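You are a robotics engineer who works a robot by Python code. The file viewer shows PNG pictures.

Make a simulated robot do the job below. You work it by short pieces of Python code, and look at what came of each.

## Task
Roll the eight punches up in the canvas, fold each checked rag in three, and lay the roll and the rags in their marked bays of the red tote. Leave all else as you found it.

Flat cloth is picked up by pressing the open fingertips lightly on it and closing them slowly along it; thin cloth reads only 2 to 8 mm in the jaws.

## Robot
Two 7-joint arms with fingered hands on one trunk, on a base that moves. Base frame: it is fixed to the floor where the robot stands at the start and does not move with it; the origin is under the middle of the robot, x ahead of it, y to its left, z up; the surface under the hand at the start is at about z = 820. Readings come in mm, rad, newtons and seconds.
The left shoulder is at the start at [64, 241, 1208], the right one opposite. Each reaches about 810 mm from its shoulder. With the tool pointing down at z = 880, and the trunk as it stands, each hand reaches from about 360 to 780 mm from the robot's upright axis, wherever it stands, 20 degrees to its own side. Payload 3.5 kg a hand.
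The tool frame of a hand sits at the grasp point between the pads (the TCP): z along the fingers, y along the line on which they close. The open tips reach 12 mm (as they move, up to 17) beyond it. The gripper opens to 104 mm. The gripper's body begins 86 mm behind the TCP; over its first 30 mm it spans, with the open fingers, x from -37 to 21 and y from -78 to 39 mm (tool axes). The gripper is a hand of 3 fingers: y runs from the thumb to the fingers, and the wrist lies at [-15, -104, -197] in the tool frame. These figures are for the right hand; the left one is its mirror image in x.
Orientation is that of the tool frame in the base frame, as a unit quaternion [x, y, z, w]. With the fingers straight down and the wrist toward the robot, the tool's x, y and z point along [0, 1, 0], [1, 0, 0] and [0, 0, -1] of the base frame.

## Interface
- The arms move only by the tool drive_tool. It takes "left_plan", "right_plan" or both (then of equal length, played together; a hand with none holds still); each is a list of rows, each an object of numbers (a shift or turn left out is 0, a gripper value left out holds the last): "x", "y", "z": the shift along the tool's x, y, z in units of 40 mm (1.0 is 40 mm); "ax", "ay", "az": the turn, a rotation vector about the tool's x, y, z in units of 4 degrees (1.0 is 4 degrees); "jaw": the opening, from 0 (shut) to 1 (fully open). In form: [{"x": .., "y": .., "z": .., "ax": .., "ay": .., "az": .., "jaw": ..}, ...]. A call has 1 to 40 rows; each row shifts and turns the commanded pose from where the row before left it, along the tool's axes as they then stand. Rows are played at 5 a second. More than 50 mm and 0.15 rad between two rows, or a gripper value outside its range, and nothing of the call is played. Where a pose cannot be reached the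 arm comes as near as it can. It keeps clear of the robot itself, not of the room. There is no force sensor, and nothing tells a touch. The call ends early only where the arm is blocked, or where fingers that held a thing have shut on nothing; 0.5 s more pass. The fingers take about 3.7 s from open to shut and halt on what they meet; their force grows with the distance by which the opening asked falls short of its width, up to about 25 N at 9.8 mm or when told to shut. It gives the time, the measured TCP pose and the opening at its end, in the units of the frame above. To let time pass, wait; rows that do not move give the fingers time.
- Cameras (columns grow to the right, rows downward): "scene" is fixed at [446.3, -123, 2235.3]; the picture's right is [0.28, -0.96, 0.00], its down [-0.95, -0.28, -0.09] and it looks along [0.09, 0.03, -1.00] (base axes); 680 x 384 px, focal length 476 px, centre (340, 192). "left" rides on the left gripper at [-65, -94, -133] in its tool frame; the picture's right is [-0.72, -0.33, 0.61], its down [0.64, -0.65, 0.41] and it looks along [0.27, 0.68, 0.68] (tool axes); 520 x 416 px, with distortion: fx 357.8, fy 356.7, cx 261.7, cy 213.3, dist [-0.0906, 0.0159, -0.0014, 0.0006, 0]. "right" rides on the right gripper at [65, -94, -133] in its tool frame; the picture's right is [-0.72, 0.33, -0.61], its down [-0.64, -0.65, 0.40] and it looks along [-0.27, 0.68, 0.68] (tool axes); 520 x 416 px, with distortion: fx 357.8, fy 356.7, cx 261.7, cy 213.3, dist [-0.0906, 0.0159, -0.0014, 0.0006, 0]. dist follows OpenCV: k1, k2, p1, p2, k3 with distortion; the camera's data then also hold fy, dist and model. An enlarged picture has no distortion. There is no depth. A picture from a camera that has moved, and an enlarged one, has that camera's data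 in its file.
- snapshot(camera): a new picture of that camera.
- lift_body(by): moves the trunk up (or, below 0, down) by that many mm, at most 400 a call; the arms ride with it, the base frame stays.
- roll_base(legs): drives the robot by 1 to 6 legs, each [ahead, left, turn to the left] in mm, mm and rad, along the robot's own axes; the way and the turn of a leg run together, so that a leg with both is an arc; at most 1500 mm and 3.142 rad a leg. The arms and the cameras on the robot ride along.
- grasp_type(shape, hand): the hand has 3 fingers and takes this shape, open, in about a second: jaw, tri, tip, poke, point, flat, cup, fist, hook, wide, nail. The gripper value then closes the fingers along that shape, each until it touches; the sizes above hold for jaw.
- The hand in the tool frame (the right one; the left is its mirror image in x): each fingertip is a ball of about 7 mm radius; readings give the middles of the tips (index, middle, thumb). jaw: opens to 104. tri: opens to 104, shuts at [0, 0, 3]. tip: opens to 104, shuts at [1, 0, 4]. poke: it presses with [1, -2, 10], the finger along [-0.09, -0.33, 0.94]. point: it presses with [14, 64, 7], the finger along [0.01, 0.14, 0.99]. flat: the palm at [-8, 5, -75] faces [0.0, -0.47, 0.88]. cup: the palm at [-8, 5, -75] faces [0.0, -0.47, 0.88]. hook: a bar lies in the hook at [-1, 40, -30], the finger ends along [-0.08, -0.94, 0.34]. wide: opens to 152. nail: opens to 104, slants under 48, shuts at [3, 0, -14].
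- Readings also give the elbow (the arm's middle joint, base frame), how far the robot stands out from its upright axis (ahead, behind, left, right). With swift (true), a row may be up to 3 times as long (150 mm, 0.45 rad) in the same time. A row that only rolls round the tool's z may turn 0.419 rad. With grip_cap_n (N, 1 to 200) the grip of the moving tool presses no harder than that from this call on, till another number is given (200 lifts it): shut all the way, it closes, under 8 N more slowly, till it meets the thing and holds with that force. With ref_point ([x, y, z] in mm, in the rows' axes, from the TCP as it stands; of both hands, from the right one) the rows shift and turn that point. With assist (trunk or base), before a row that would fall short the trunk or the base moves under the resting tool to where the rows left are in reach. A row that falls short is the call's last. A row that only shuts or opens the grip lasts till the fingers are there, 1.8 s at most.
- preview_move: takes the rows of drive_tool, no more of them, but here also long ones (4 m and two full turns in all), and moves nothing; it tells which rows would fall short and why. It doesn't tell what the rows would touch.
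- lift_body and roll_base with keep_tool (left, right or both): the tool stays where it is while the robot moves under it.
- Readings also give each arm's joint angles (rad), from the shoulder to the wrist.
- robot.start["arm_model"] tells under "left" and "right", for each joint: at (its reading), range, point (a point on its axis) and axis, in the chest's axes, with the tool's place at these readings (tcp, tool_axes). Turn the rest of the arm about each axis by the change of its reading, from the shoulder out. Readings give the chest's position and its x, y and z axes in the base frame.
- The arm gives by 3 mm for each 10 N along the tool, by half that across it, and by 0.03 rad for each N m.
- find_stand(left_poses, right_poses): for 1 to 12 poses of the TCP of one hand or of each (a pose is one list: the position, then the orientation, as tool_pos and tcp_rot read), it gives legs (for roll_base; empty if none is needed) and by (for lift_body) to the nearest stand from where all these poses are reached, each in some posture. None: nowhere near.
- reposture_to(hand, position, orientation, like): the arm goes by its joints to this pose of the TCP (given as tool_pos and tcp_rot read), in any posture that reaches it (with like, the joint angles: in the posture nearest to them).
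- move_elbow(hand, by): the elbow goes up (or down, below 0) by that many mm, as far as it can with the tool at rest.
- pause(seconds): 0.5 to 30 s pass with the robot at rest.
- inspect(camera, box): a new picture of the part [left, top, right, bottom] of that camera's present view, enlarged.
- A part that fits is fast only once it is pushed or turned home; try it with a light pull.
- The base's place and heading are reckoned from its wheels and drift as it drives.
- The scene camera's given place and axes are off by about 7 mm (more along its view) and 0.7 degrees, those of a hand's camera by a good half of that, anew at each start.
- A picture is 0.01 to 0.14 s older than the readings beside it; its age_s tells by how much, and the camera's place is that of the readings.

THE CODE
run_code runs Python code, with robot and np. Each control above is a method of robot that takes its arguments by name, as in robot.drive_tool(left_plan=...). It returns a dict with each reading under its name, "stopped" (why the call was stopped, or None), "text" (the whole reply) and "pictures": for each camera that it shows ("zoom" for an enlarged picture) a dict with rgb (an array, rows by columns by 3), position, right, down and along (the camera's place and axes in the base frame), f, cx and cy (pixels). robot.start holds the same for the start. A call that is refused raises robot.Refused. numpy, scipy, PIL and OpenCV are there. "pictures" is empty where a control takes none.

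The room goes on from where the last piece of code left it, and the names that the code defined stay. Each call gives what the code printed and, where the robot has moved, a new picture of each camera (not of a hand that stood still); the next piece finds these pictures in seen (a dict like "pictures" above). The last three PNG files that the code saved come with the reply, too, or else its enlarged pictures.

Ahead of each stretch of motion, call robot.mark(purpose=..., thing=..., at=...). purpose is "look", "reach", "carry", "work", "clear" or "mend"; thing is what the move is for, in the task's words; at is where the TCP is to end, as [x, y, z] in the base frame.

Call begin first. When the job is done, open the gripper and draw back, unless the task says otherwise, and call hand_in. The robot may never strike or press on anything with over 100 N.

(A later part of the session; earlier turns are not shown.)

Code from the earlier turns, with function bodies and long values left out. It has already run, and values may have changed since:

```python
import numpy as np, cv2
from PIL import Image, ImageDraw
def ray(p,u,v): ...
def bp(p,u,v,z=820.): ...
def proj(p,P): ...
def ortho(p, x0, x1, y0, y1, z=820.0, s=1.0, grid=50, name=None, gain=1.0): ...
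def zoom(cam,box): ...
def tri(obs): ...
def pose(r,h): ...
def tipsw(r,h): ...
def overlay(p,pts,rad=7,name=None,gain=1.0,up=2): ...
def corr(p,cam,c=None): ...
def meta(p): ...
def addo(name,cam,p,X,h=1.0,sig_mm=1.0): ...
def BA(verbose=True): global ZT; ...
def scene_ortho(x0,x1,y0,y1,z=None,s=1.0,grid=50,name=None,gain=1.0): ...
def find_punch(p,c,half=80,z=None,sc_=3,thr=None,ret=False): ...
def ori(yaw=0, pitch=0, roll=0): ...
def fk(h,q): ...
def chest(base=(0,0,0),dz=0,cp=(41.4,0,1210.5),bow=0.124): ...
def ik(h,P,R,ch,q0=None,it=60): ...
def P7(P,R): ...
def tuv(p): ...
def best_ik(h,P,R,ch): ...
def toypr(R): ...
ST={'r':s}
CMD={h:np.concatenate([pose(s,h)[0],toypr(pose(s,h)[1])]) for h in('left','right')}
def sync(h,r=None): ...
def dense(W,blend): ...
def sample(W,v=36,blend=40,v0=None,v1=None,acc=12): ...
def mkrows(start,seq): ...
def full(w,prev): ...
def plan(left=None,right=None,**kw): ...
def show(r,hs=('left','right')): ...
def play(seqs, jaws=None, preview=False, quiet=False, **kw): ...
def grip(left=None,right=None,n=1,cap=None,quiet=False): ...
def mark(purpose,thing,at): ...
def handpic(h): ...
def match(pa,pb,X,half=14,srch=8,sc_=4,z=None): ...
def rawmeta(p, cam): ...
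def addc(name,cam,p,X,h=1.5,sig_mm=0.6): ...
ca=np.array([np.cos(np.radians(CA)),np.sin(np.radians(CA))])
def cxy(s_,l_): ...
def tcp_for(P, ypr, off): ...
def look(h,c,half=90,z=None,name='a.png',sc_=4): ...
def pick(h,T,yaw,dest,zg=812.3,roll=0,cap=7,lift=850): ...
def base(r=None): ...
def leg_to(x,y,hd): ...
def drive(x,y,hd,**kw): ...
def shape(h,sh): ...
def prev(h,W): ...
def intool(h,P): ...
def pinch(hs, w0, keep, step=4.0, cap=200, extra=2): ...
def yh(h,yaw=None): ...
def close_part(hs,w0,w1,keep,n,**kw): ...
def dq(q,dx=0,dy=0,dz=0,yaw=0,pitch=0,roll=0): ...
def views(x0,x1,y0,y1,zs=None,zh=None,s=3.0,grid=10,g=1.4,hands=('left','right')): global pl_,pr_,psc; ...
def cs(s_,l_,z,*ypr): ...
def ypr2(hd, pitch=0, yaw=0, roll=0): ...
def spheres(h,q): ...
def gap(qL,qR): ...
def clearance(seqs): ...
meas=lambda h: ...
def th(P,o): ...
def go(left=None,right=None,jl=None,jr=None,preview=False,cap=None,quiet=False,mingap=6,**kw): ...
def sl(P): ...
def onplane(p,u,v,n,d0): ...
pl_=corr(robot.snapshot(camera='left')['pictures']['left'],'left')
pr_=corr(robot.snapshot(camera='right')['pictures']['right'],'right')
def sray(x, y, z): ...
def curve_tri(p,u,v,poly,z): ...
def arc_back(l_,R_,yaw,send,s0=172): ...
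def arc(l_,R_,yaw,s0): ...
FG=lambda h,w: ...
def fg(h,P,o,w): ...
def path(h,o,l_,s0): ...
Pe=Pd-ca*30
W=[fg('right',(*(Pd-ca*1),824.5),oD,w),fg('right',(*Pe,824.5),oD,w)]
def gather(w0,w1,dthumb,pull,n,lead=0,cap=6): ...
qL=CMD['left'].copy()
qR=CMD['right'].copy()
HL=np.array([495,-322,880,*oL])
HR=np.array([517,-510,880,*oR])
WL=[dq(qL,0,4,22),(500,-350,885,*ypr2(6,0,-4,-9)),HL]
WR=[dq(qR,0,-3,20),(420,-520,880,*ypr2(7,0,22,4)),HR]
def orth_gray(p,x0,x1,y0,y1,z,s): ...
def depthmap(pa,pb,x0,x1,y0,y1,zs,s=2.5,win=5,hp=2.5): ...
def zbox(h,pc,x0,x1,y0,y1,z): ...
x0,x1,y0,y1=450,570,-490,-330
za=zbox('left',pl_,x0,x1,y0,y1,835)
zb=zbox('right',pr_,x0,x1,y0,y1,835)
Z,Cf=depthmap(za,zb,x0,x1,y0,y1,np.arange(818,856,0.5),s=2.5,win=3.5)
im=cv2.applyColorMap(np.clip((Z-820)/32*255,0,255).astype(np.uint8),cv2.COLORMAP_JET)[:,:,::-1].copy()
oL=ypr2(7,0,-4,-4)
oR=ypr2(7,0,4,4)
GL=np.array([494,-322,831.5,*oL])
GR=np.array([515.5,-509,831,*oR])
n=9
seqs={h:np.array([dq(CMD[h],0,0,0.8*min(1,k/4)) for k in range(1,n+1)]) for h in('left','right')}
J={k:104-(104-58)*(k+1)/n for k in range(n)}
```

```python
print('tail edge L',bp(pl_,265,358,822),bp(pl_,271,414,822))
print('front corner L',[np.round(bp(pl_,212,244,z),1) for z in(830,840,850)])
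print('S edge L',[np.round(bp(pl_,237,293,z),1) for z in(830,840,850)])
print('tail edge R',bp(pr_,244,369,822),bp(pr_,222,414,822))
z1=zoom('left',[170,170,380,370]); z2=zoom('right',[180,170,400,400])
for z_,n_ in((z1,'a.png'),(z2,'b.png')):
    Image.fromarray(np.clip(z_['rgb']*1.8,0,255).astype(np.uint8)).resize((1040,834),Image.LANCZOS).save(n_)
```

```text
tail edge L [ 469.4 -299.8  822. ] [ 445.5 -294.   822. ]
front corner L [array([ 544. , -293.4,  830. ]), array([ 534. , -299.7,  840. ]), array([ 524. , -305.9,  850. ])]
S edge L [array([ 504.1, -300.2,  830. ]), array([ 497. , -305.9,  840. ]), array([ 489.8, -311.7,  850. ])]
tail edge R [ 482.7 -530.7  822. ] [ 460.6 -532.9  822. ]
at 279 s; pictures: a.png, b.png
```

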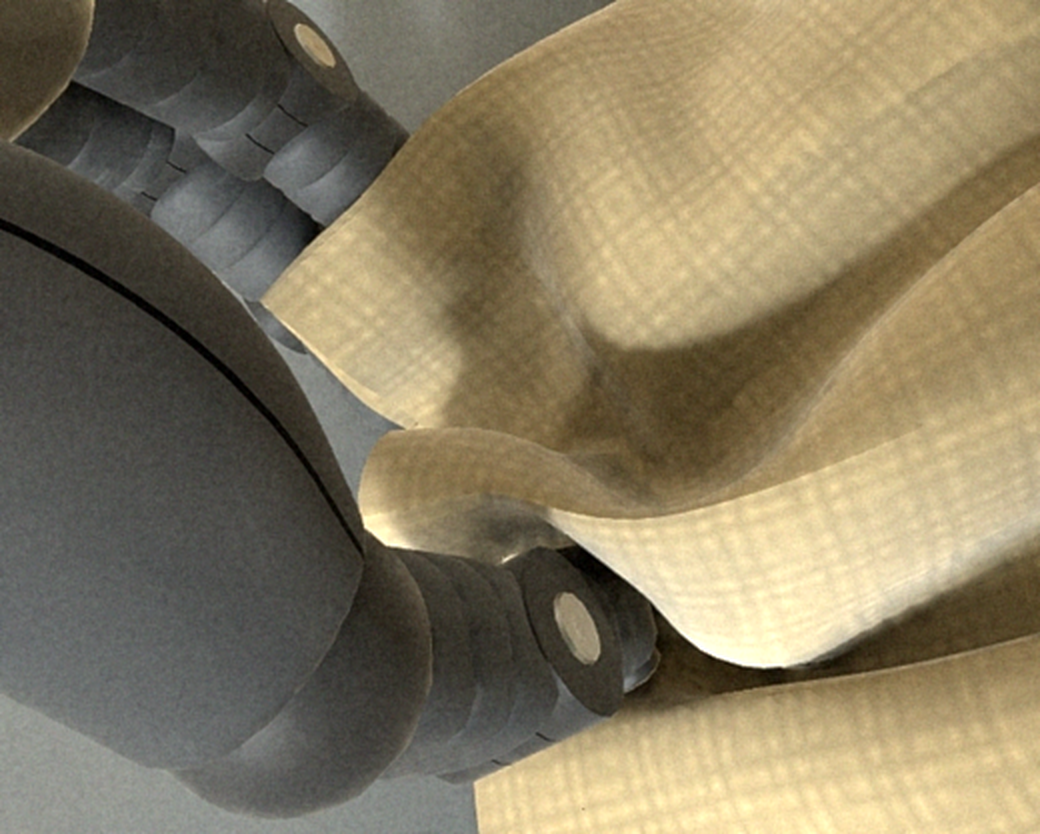

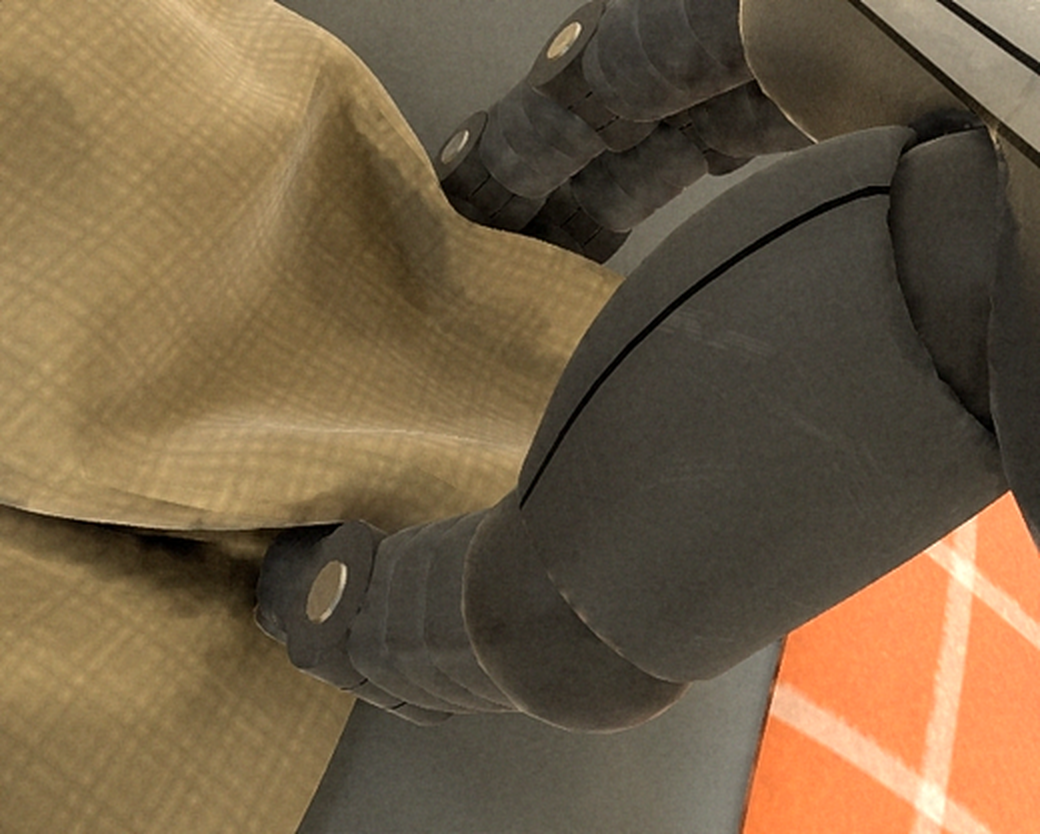

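```python
n=8
qL=CMD['left'].copy(); qR=CMD['right'].copy()
SL=np.array([dq(qL,0.3*k/n,-5*min(1,k/5),5*min(1,k/6)) for k in range(1,n+1)])
SR=np.array([dq(qR,0,4*min(1,k/5),5*max(0,(k-3)/5)) for k in range(1,n+1)])
JR={k:56-(56-20)*(k+1)/n for k in range(n)}
JL={0:31,5:26,7:20}
play({'left':SL,'right':SR},{'left':JL,'right':JR},grip_cap_n=25)
grip(0,0,n=2,cap=25)
views(370,610,-580,-240,zs=832,zh=832,s=2.5,hands=())
z1=zoom('left',[170,170,380,370]); z2=zoom('right',[160,170,380,380])
for z_,n_ in((z1,'a.png'),(z2,'b.png')):
    Image.fromarray(np.clip(z_['rgb']*1.8,0,255).astype(np.uint8)).resize((1040,834),Image.LANCZOS).save(n_)
print(ST['r']['left_fingertips'],ST['r']['right_fingertips'])
```

```text
L t 280.8 pos [ 494.9 -327.1  837.3] ypr [ 2.8  0.1 -4.1] err [ 0.6 -0.1  0. ] w 16.6 el [336.0, -66.0, 1172.0] q [1.61, 0.49, -2.11, 1.97, 0.51, -1.1, 1.89]
R t 280.8 pos [ 516.1 -505.6  836.7] ypr [11.2  0.6  4.1] err [ 0.6 -0.6 -0.1] w 15.2 el [313.0, -812.0, 996.0] q [0.74, 0.55, -1.06, 1.99, 0.27, -1.38, 1.09]
L t 282.0 pos [ 494.6 -327.2  837.5] ypr [ 2.8  0.1 -4.1] err [ 0.3 -0.2  0.2] w 8.2 el [336.0, -66.0, 1172.0] q [1.61, 0.49, -2.11, 1.97, 0.51, -1.1, 1.89]
R t 282.0 pos [ 515.9 -505.7  836.9] ypr [11.2  0.6  4.1] err [ 0.4 -0.7  0.1] w 7.6 el [313.0, -812.0, 996.0] q [0.74, 0.55, -1.06, 1.99, 0.27, -1.38, 1.09]
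[ 404.4 -385.7  974.1] [ 408.  -468.8  977.3]
[[-2.9, 11.9, 2.8], [9.9, 5.3, 1.1], [-1.0, -5.2, 0.0]] [[6.5, 9.6, 3.0], [-10.6, 8.8, 2.5], [1.5, -5.8, 0.2]]
at 282 s; pictures: scene, right, left, c.png, a.png, b.png
```

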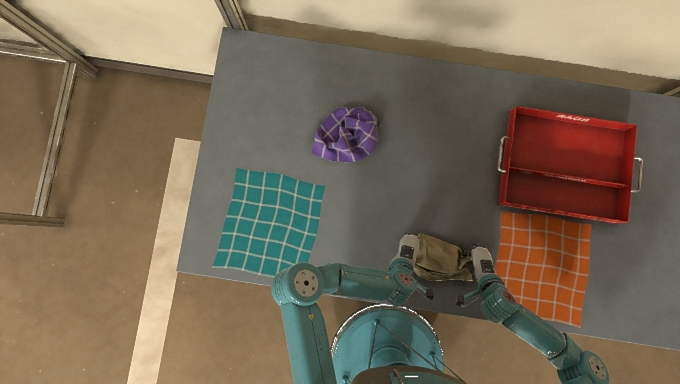

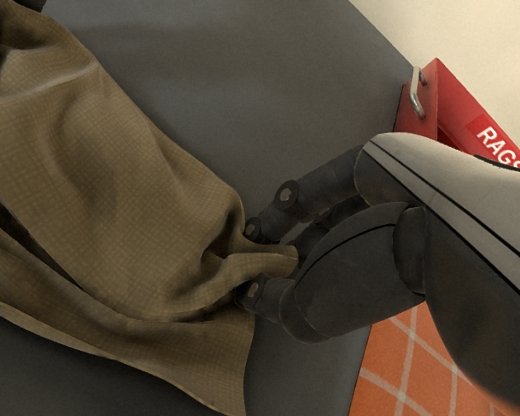

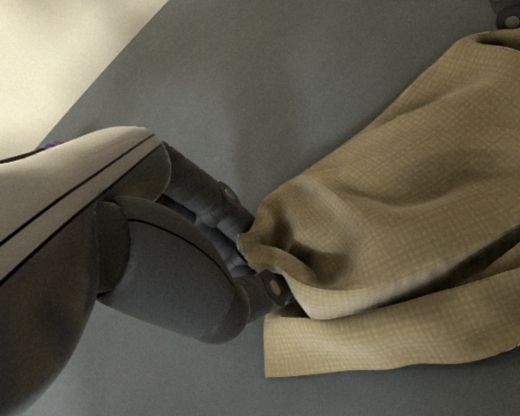

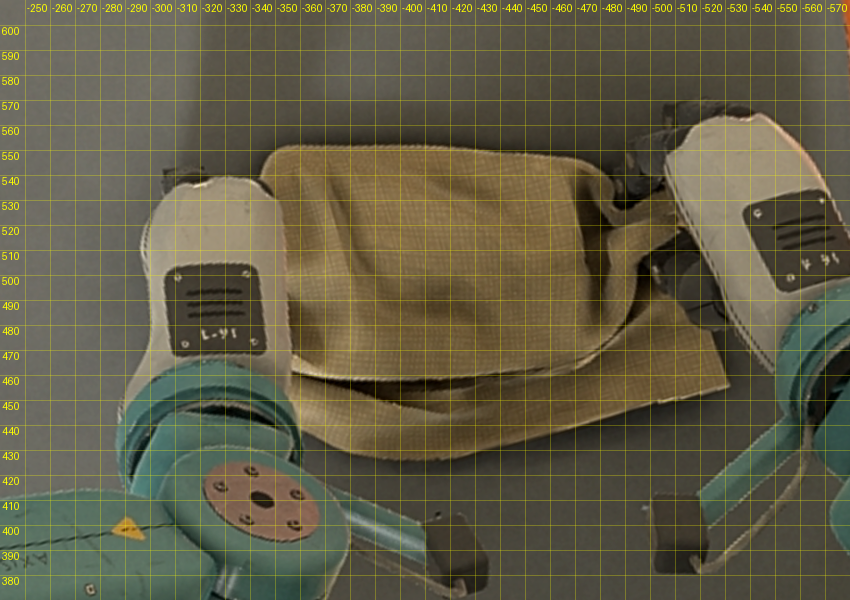

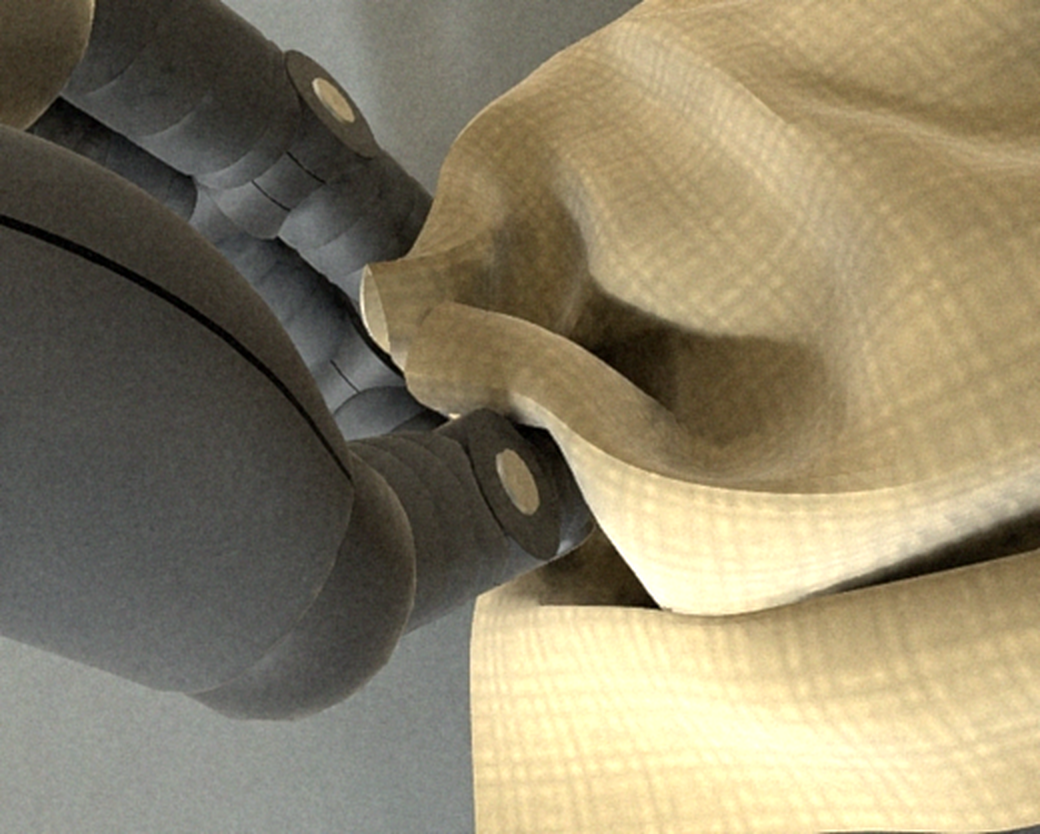

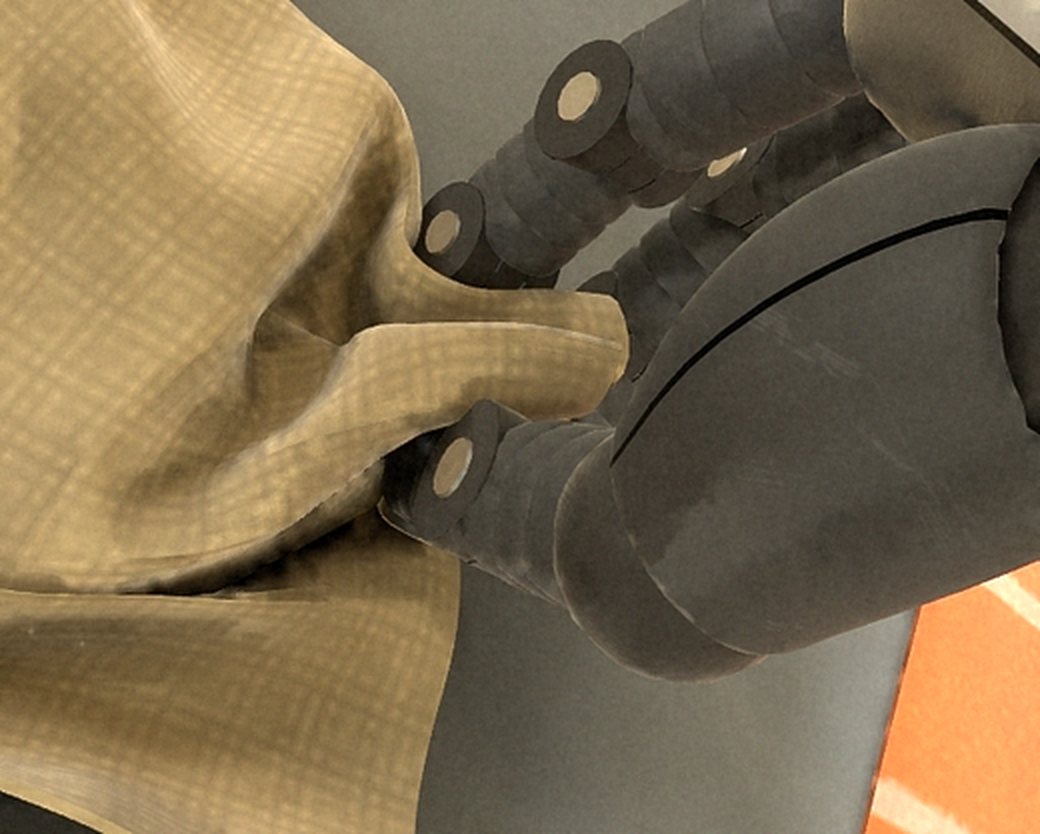

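```python
qL=CMD['left'].copy(); qR=CMD['right'].copy()
WL=[dq(qL,3,-4,20),dq(qL,8,-4,45)]; WR=[dq(qR,2,4,20),dq(qR,7,5,45)]
mark('work','canvas roll',WL[-1])
go(WL,WR,v=7,blend=10,v0=4)
views(370,610,-580,-240,zs=855,zh=832,s=2.5,hands=())
Image.fromarray(np.clip(pl_['rgb']*1.5,0,255).astype(np.uint8)).resize((1040,832)).save('a.png'); Image.fromarray(np.clip(pr_['rgb']*1.5,0,255).astype(np.uint8)).resize((1040,832)).save('b.png')
print(ST['r']['left_fingertips'],ST['r']['right_fingertips'])
```

```text
L t 284.2 pos [ 503.  -330.7  882.1] ypr [ 2.8 -0.  -4. ] err [ 0.7  0.3 -0.2] w 0.0 el [337.0, -63.0, 1202.0] q [1.72, 0.5, -2.06, 2.02, 0.65, -1.12, 1.84]
R t 284.2 pos [ 523.2 -500.3  881.2] ypr [11.2  0.6  4.1] err [ 0.7 -0.3 -0.6] w 3.6 el [330.0, -804.0, 1008.0] q [0.81, 0.53, -1.02, 2.04, 0.35, -1.5, 1.06]
[ 412.7 -389.7 1018.7] [ 414.7 -463.1 1021.7]
[[-7.1, 12.8, 5.5], [12.9, 1.7, 1.7], [2.8, 2.0, -1.5]] [[13.1, 7.1, 3.0], [-11.3, 5.1, 1.9], [0.5, -3.0, 1.0]]
at 284 s; pictures: scene, right, left, c.png, a.png, b.png
```

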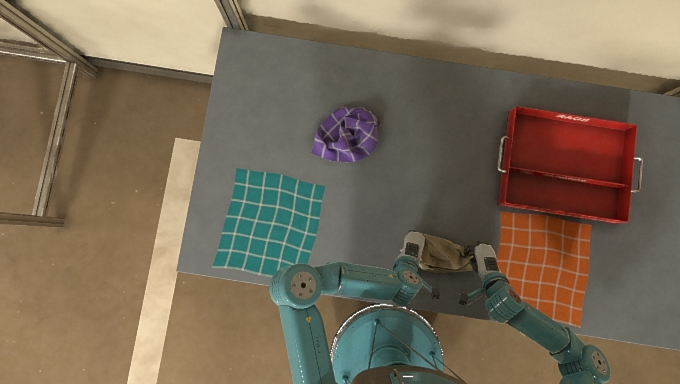

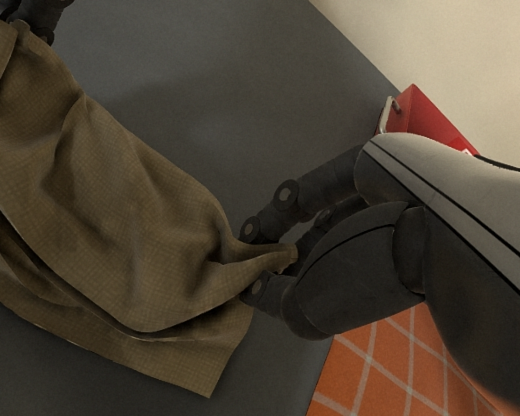

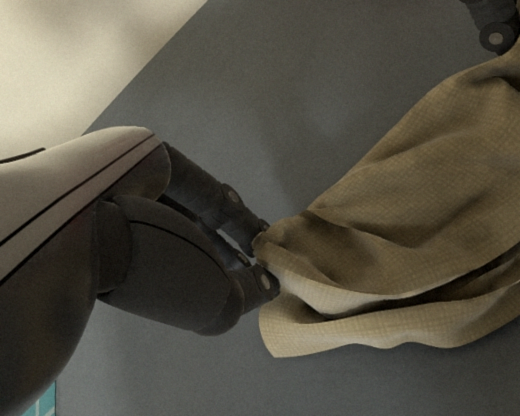

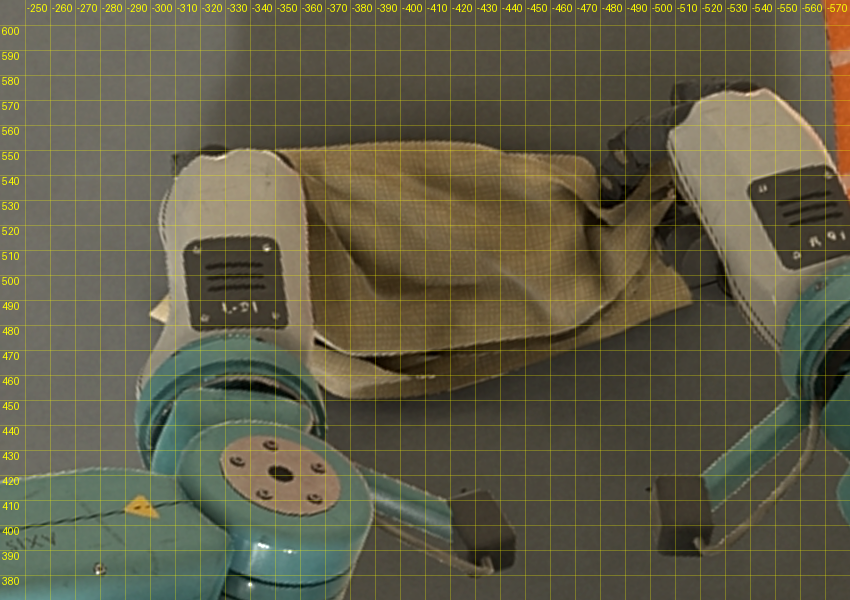

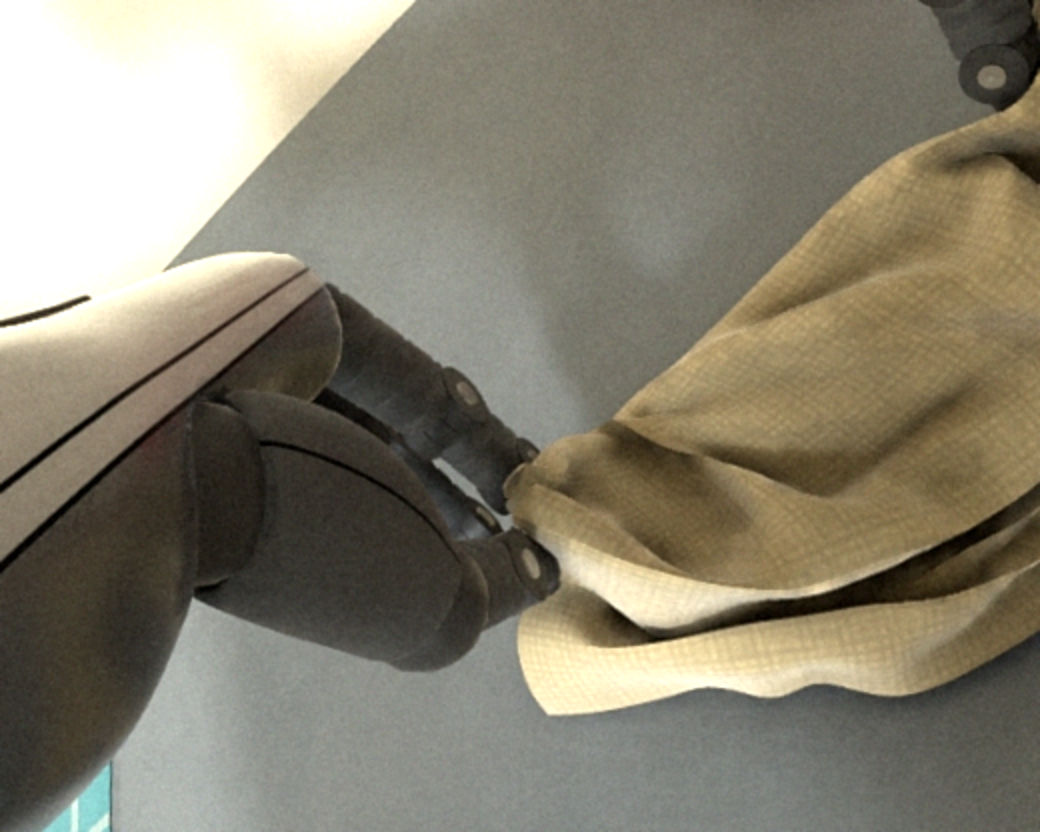

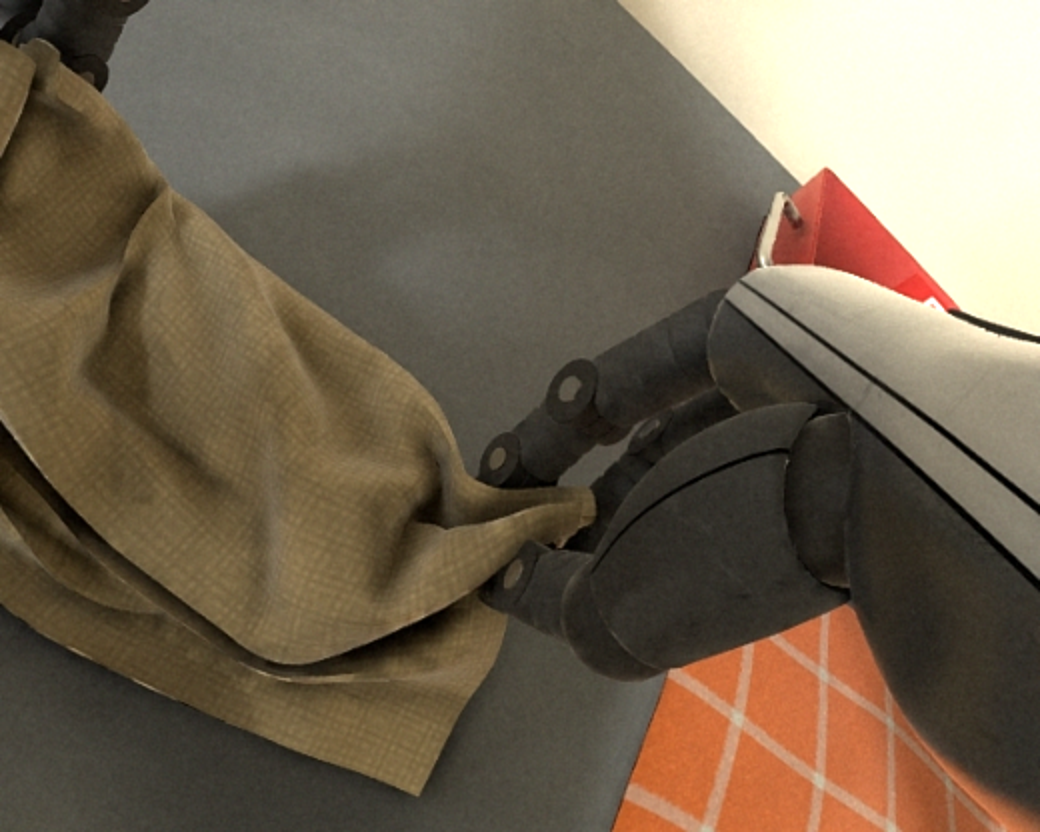

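```python
z1=zoom('left',[200,190,340,320]); z2=zoom('right',[0,0,130,120])
for z_,n_ in((z1,'a.png'),(z2,'b.png')):
    Image.fromarray(np.clip(z_['rgb']*1.8,0,255).astype(np.uint8)).resize((1040,834),Image.LANCZOS).save(n_)
x0,x1,y0,y1=440,570,-500,-330
za=zbox('left',pl_,x0,x1,y0,y1,860); zb=zbox('right',pr_,x0,x1,y0,y1,860)
Z,Cf=depthmap(za,zb,x0,x1,y0,y1,np.arange(818,905,0.7),s=2.5,win=3,hp=1.5)
im=cv2.applyColorMap(np.clip((Z-820)/80*255,0,255).astype(np.uint8),cv2.COLORMAP_JET)[:,:,::-1].copy(); im[Cf<0.35]=0
Image.fromarray(im).resize((850,650)).save('c.png')
for y in(-370,-390,-410,-430,-450):
    j=int((y1-y)*2.5); print(y,[(x,round(float(Z[int((x1-x)*2.5),j]-820.4))) for x in range(450,555,8) if Cf[int((x1-x)*2.5),j]>0.35])
```

```text
-370 [(482, 30), (490, 26), (506, 44), (514, 43), (522, 44), (530, 45), (538, 42), (546, 43), (554, 39)]
-390 [(474, 43), (490, 40), (498, 37), (506, 38), (514, 38), (522, 77), (530, 70), (538, 53), (546, 45), (554, 42)]
-410 [(458, 27), (466, 31), (474, 34), (482, 58), (490, 38), (498, 33), (506, 19), (514, 48), (522, 54), (530, 50), (538, 46), (546, 49), (554, 46)]
-430 [(466, 38), (474, 28), (482, 12), (490, 40), (498, 29), (506, 16), (514, 57), (522, 52), (530, 48), (538, 59), (546, 56), (554, 53)]
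-450 [(498, 59), (506, 59), (514, 42), (522, 53), (530, 70), (538, 62), (546, 58), (554, 54)]
at 285 s; pictures: a.png, b.png, c.png
```

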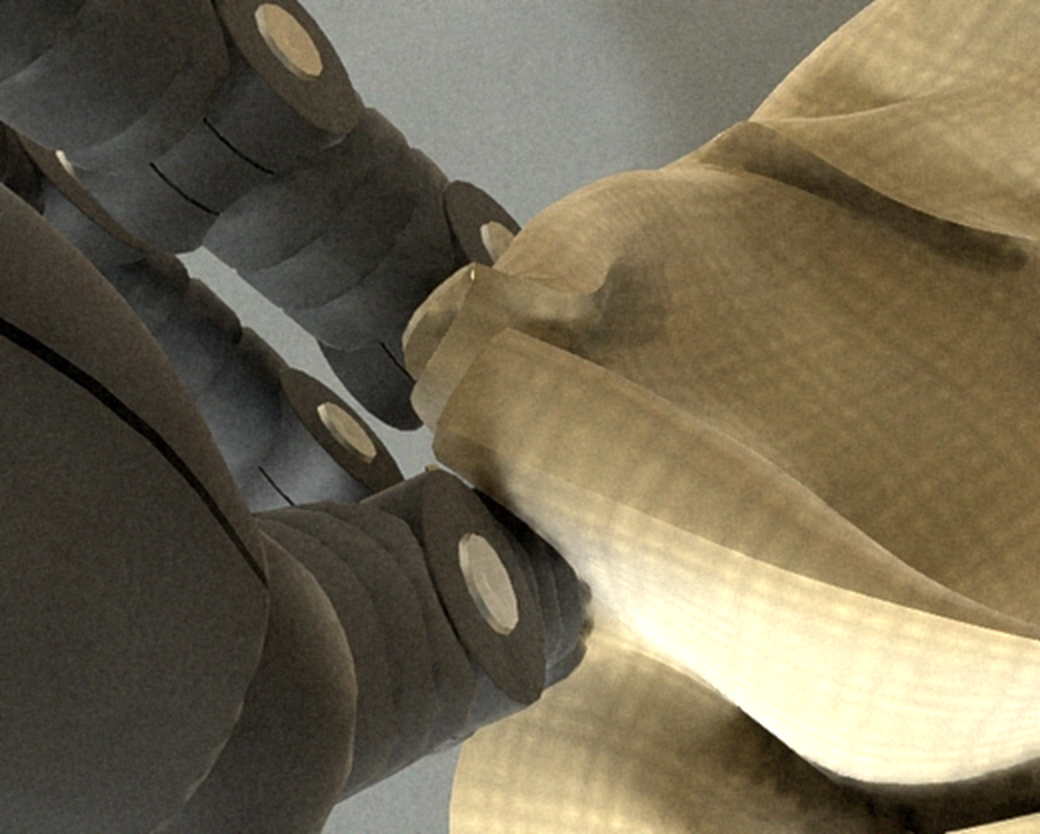

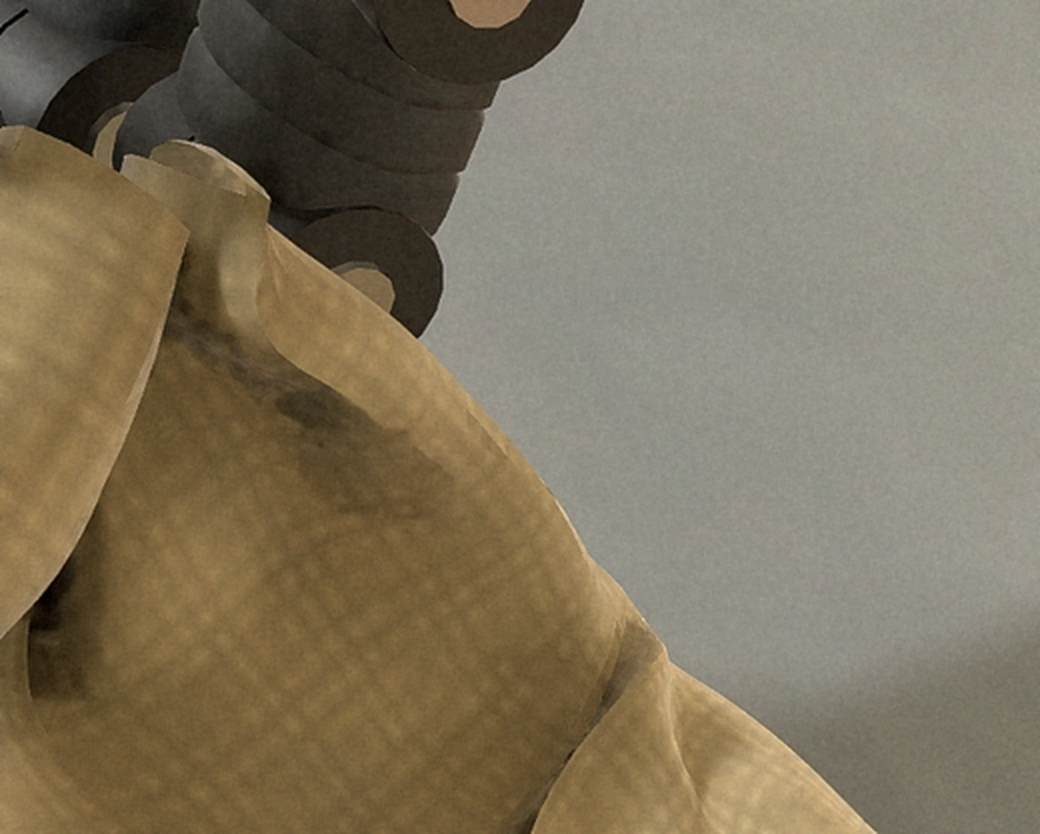

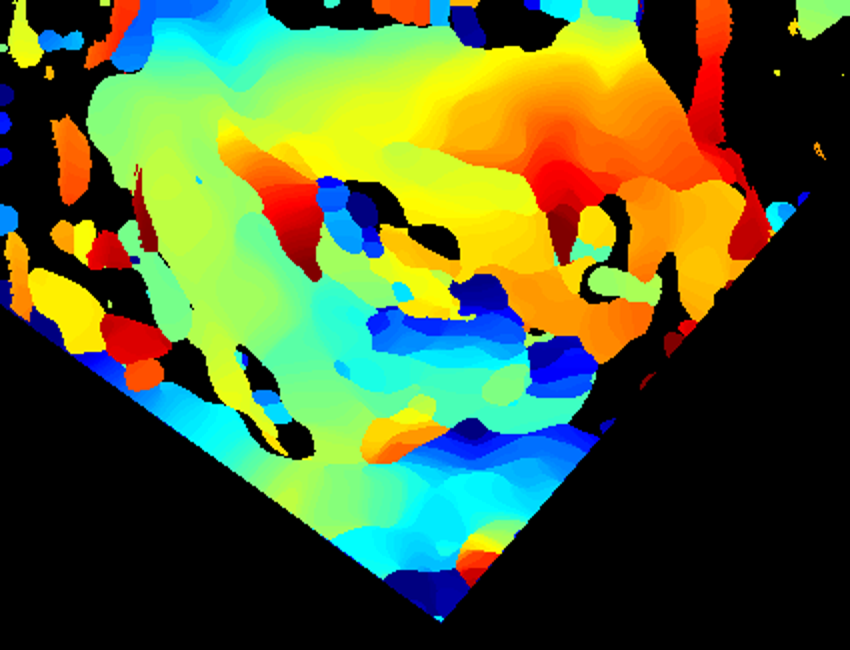

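```python
qL=CMD['left'].copy(); qR=CMD['right'].copy()
WL=[dq(qL,1,1,-22),dq(qL,2,6,-42)]; WR=[dq(qR,1,-1,-26),dq(qR,2,-6,-43)]
mark('work','canvas roll',WL[-1])
go(WL,WR,v=9,blend=10,v0=4,quiet=True)
qL=CMD['left'].copy(); qR=CMD['right'].copy()
mark('clear','canvas roll',dq(qL,-40,0,50))
n=8
seqs={'left':np.array([dq(qL,0,2*k/n,6*k/n) for k in range(1,n+1)]),'right':np.array([dq(qR,0,-2*k/n,6*k/n) for k in range(1,n+1)])}
play(seqs,{'left':{0:62},'right':{0:62}},quiet=True)
WL=[dq(qL,-3,4,40),(440,-345,895,*ypr2(7,4,-14,0))]; WR=[dq(qR,-3,-4,40),(455,-485,895,*ypr2(7,4,14,0))]
go(WL,WR,v=24,blend=18)
views(380,620,-580,-240,zs=835,zh=835,s=2.5)
```

```text
L t 291.0 pos [ 440.2 -344.7  896.2] ypr [-7.   3.9  1. ] err [0.2 0.3 1.2] w 62.4 el [340.0, -68.0, 1209.0] q [1.75, 0.48, -2.12, 2.28, 0.5, -1.3, 1.88]
R t 291.0 pos [ 455.5 -485.8  895.4] ypr [20.9  4.2 -0.7] err [ 0.5 -0.8  0.4] w 60.8 el [324.0, -806.0, 1003.0] q [0.79, 0.54, -1.15, 2.28, 0.23, -1.62, 1.05]
[ 331.2 -397.9 1021.1] [ 330.5 -459.6 1024.1]
at 291 s; pictures: scene, right, left, c.png, a.png, b.png
```

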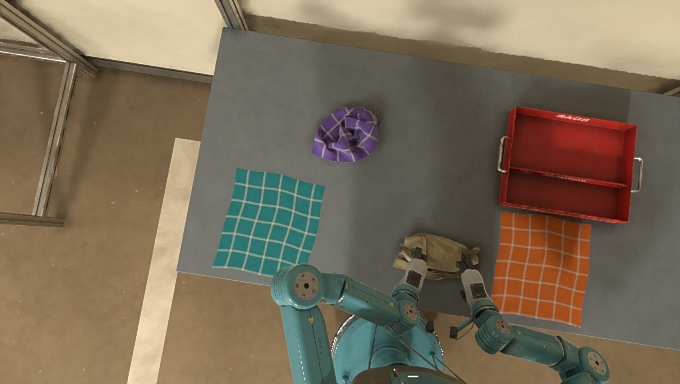

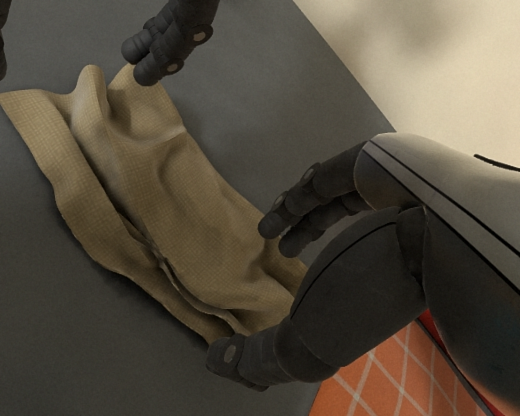

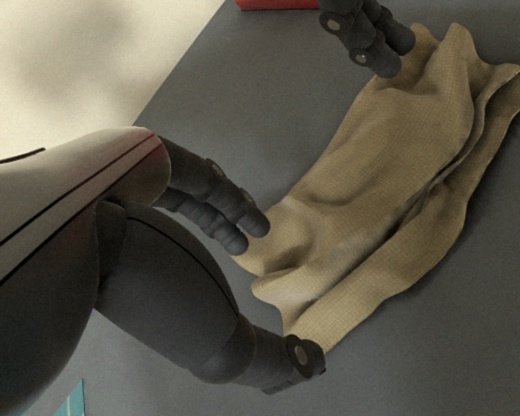

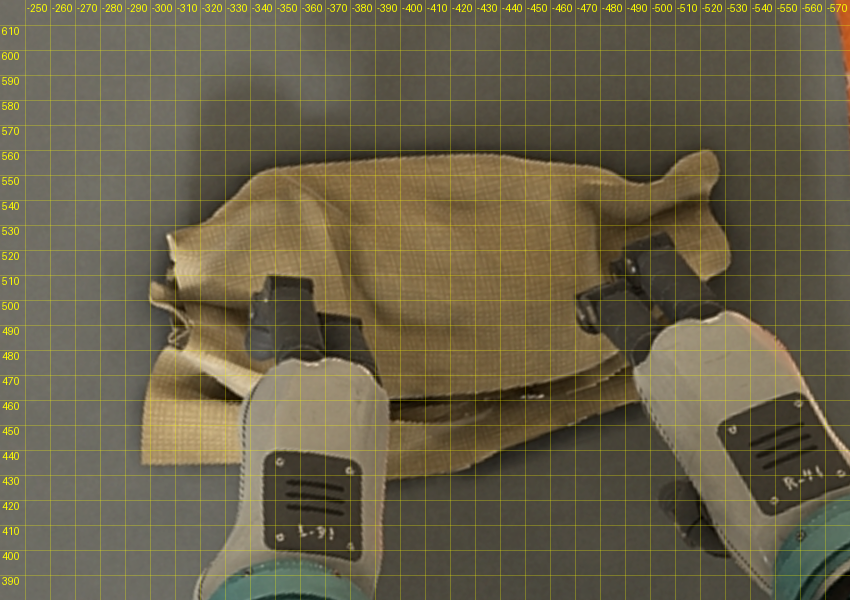

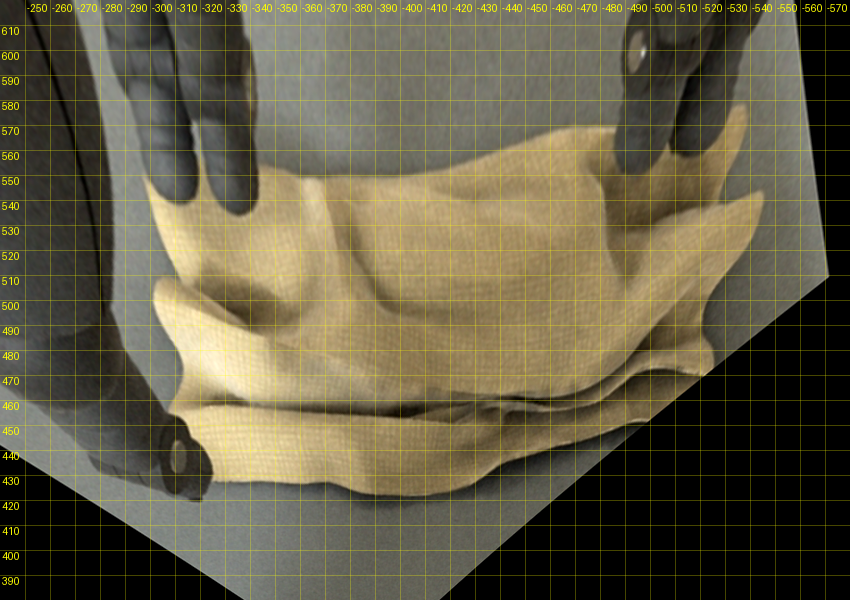

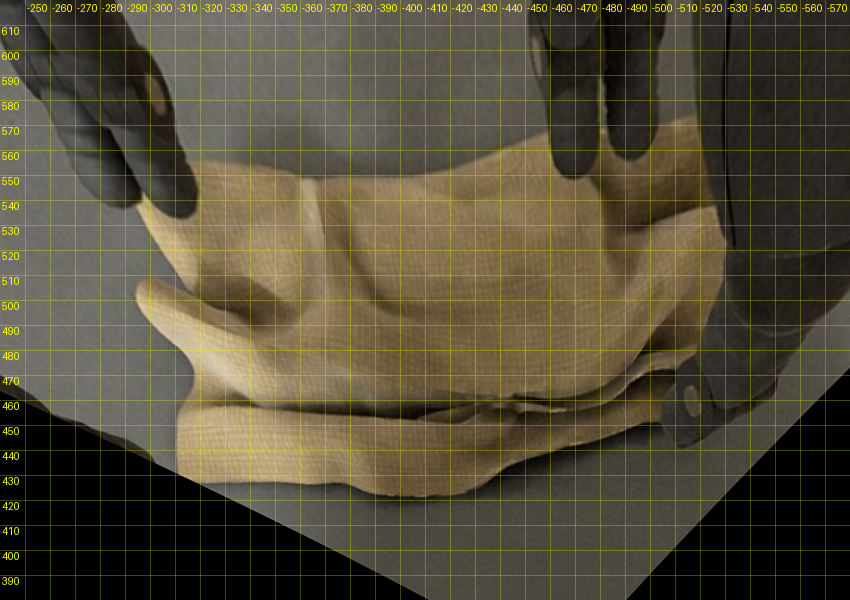

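```python
def depth2(pa,pb,x0,x1,y0,y1,zs,s=3,win=3.0,lo=0.3,hi=0.9):
    C=[]
    G=lambda I,sg: cv2.GaussianBlur(I,(0,0),sg*s)
    for z in zs:
        A=orth_gray(pa,x0,x1,y0,y1,z,s); B=orth_gray(pb,x0,x1,y0,y1,z,s)
        ok=np.isfinite(A)&np.isfinite(B); A=np.log(np.nan_to_num(A,nan=50)+5); B=np.log(np.nan_to_num(B,nan=50)+5)
        A=np.clip(G(A,lo)-G(A,hi),-.02,.02)*ok; B=np.clip(G(B,lo)-G(B,hi),-.02,.02)*ok
        c=G(A*B,win)/np.sqrt(G(A*A,win)*G(B*B,win)+1e-12); c[~ok]=-1; C.append(c)
    C=np.array(C); return np.array(zs)[C.argmax(0)],C.max(0)
def profile(x0,x1,y0,y1,zmin=818,zmax=865,ys=(),name='c.png',thr=0.3,top=40,win=3):
    za=zbox('left',pl_,x0,x1,y0,y1,(zmin+zmax)/2); zb=zbox('right',pr_,x0,x1,y0,y1,(zmin+zmax)/2)
    Z,Cf=depth2(za,zb,x0,x1,y0,y1,np.arange(zmin,zmax,0.7),win=win)
    im=cv2.applyColorMap(np.clip((Z-820)/top*255,0,255).astype(np.uint8),cv2.COLORMAP_JET)[:,:,::-1].copy(); im[Cf<thr]=0
    Image.fromarray(im).resize((im.shape[1]*2,im.shape[0]*2)).save(name)
    for y in ys:
        j=int((y1-y)*3); print(y,' '.join(f"{x}:{Z[int((x1-x)*3),j]-820.4:.0f}" for x in range(x0+5,x1-2,5) if Cf[int((x1-x)*3),j]>thr))
    return za,zb
za,zb=profile(425,570,-490,-340,ys=(-360,-380,-400,-420,-440,-460))
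for z_,n_ in((za,'a.png'),(zb,'b.png')):
    Image.fromarray(np.clip(z_['rgb']*1.8,0,255).astype(np.uint8)).resize((1040,834),Image.LANCZOS).save(n_)
```

```text
-360 430:8 435:1 440:2 445:19 450:19 455:12 460:12 465:4 470:-2 485:21 490:18 495:17 500:18 505:19 510:20 515:21 520:20 525:19 530:18 535:17 540:16 545:15 550:14 555:9 560:7 565:1
-380 430:2 435:3 440:34 445:28 450:13 455:12 460:5 465:37 470:31 475:31 480:30 485:30 490:29 495:28 500:28 505:3 510:22 515:45 520:40 525:35 530:31 535:26 540:24 545:18 550:13 555:10 560:5 565:1
-400 430:0 435:1 440:33 445:28 450:12 455:13 460:16 465:8 470:25 475:25 480:24 485:25 490:19 495:19 500:12 505:23 510:24 515:24 520:24 525:36 530:32 535:27 540:23 545:19 550:13 555:10 560:5 565:2
-420 430:-2 435:-2 440:-2 445:-2 450:15 455:9 460:9 465:3 470:15 475:16 480:17 485:18 490:18 495:20 500:31 505:24 510:24 515:24 520:24 525:24 530:0 535:-0 540:-0 545:19 550:12 555:12 560:10 565:5
-440 430:-2 435:2 440:2 445:-2 450:-2 455:33 460:33 465:4 470:13 475:14 480:15 485:17 490:18 495:11 500:26 505:26 510:27 515:27 520:26 525:33 530:33 535:2 540:16 545:16 550:18 555:18 560:17 565:12
-460 440:1 445:1 450:-2 455:15 460:10 465:7 470:1 475:12 480:5 485:18 490:21 495:25 500:28 505:28 510:28 515:27 520:26 525:24 530:23 535:22 545:13 550:24
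at 291 s; pictures: c.png, a.png, b.png
```

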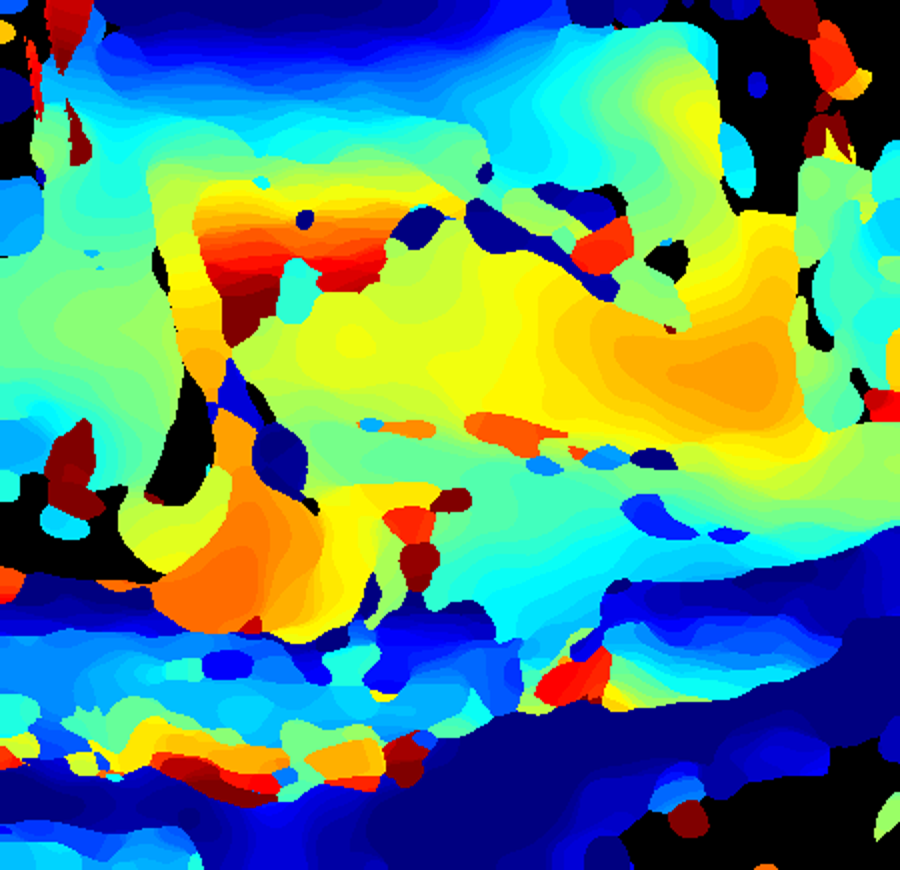

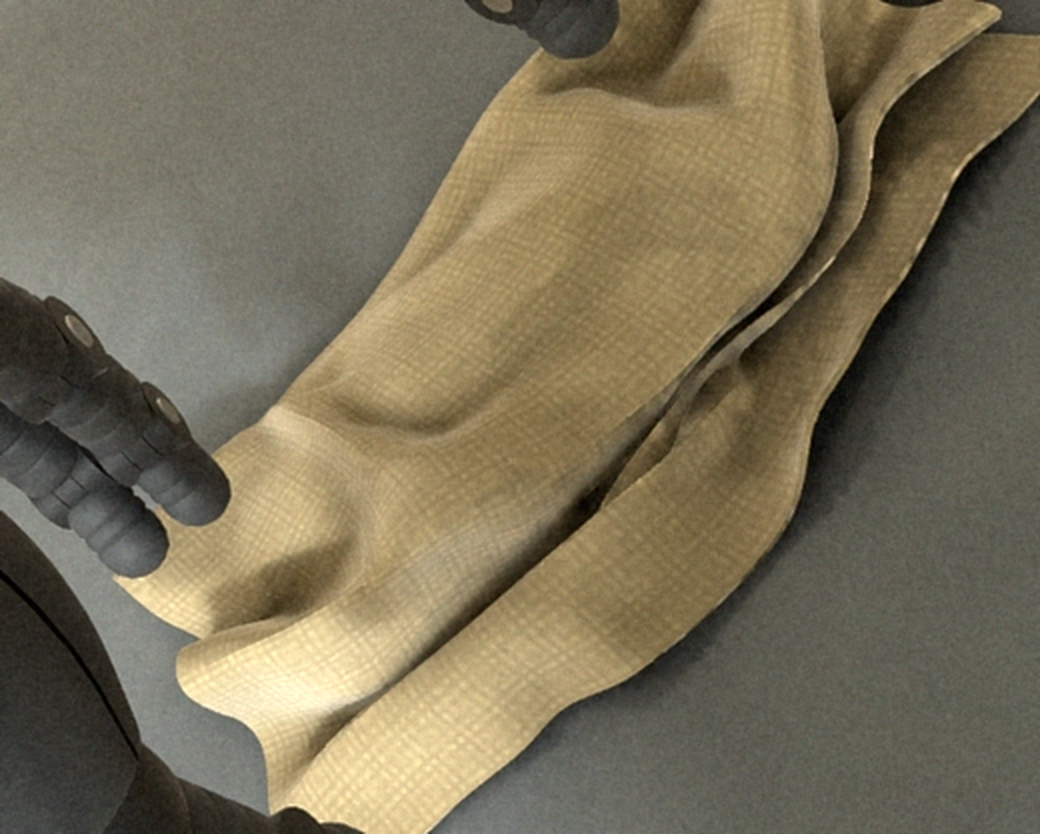

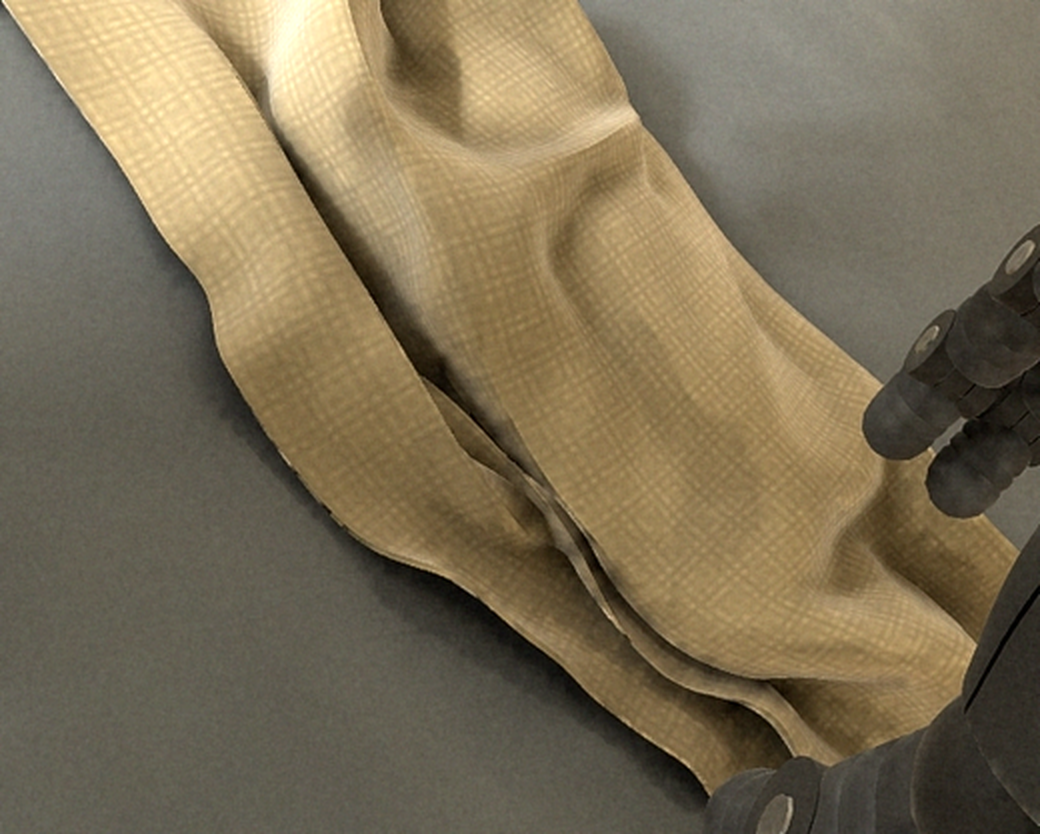

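```python
oL=ypr2(3,-1,0,-12)
Pd=np.array([441,-411.]); oD=(42,-8,0); w=72
WL=[(490,-365,890,*ypr2(5,1,-7,-8)),(512,-400,882,*oL)]
WR=[fg('right',(455,-440,870),(34,-4,0),w),fg('right',(*Pd,838),oD,w)]
seqs=plan(WL,WR,v=22,blend=15); print(clearance(seqs))
mark('reach','canvas tail',WR[-1])
go(WL,WR,jl=104,jr=w,v=22,blend=15,quiet=True)
Pe=Pd-np.array([34,2.])
W=[fg('right',(*(Pd-ca*2),825),oD,w),fg('right',(*Pe,825),oD,w)]
mark('work','canvas tail',W[-1])
go(None,W,v=7,blend=3)
views(370,610,-580,-240,zs=832,zh=832,s=2.5,hands=())
Image.fromarray(np.clip(pl_['rgb']*1.5,0,255).astype(np.uint8)).resize((1040,832)).save('a.png'); Image.fromarray(np.clip(pr_['rgb']*1.5,0,255).astype(np.uint8)).resize((1040,832)).save('b.png')
```

```text
((np.float64(-8.8), (np.int64(0), np.int64(7))), 6, 7)
Traceback (most recent call last):
  File "code109", line 7, in <module>
    go(WL,WR,jl=104,jr=w,v=22,blend=15,quiet=True)
    ~~^^^^^^^^^^^^^^^^^^^^^^^^^^^^^^^^^^^^^^^^^^^^
  File "code63", line 7, in go
    if g<mingap and g<g0: raise RuntimeError(f'hands too close: {g} spheres {ij} row {k}/{n}')
                          ^^^^^^^^^^^^^^^^^^^^^^^^^^^^^^^^^^^^^^^^^^^^^^^^^^^^^^^^^^^^^^^^^^^^
RuntimeError: hands too close: -8.8 spheres (np.int64(0), np.int64(7)) row 6/7
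at 291 s; pictures: none, as the robot has not moved
```

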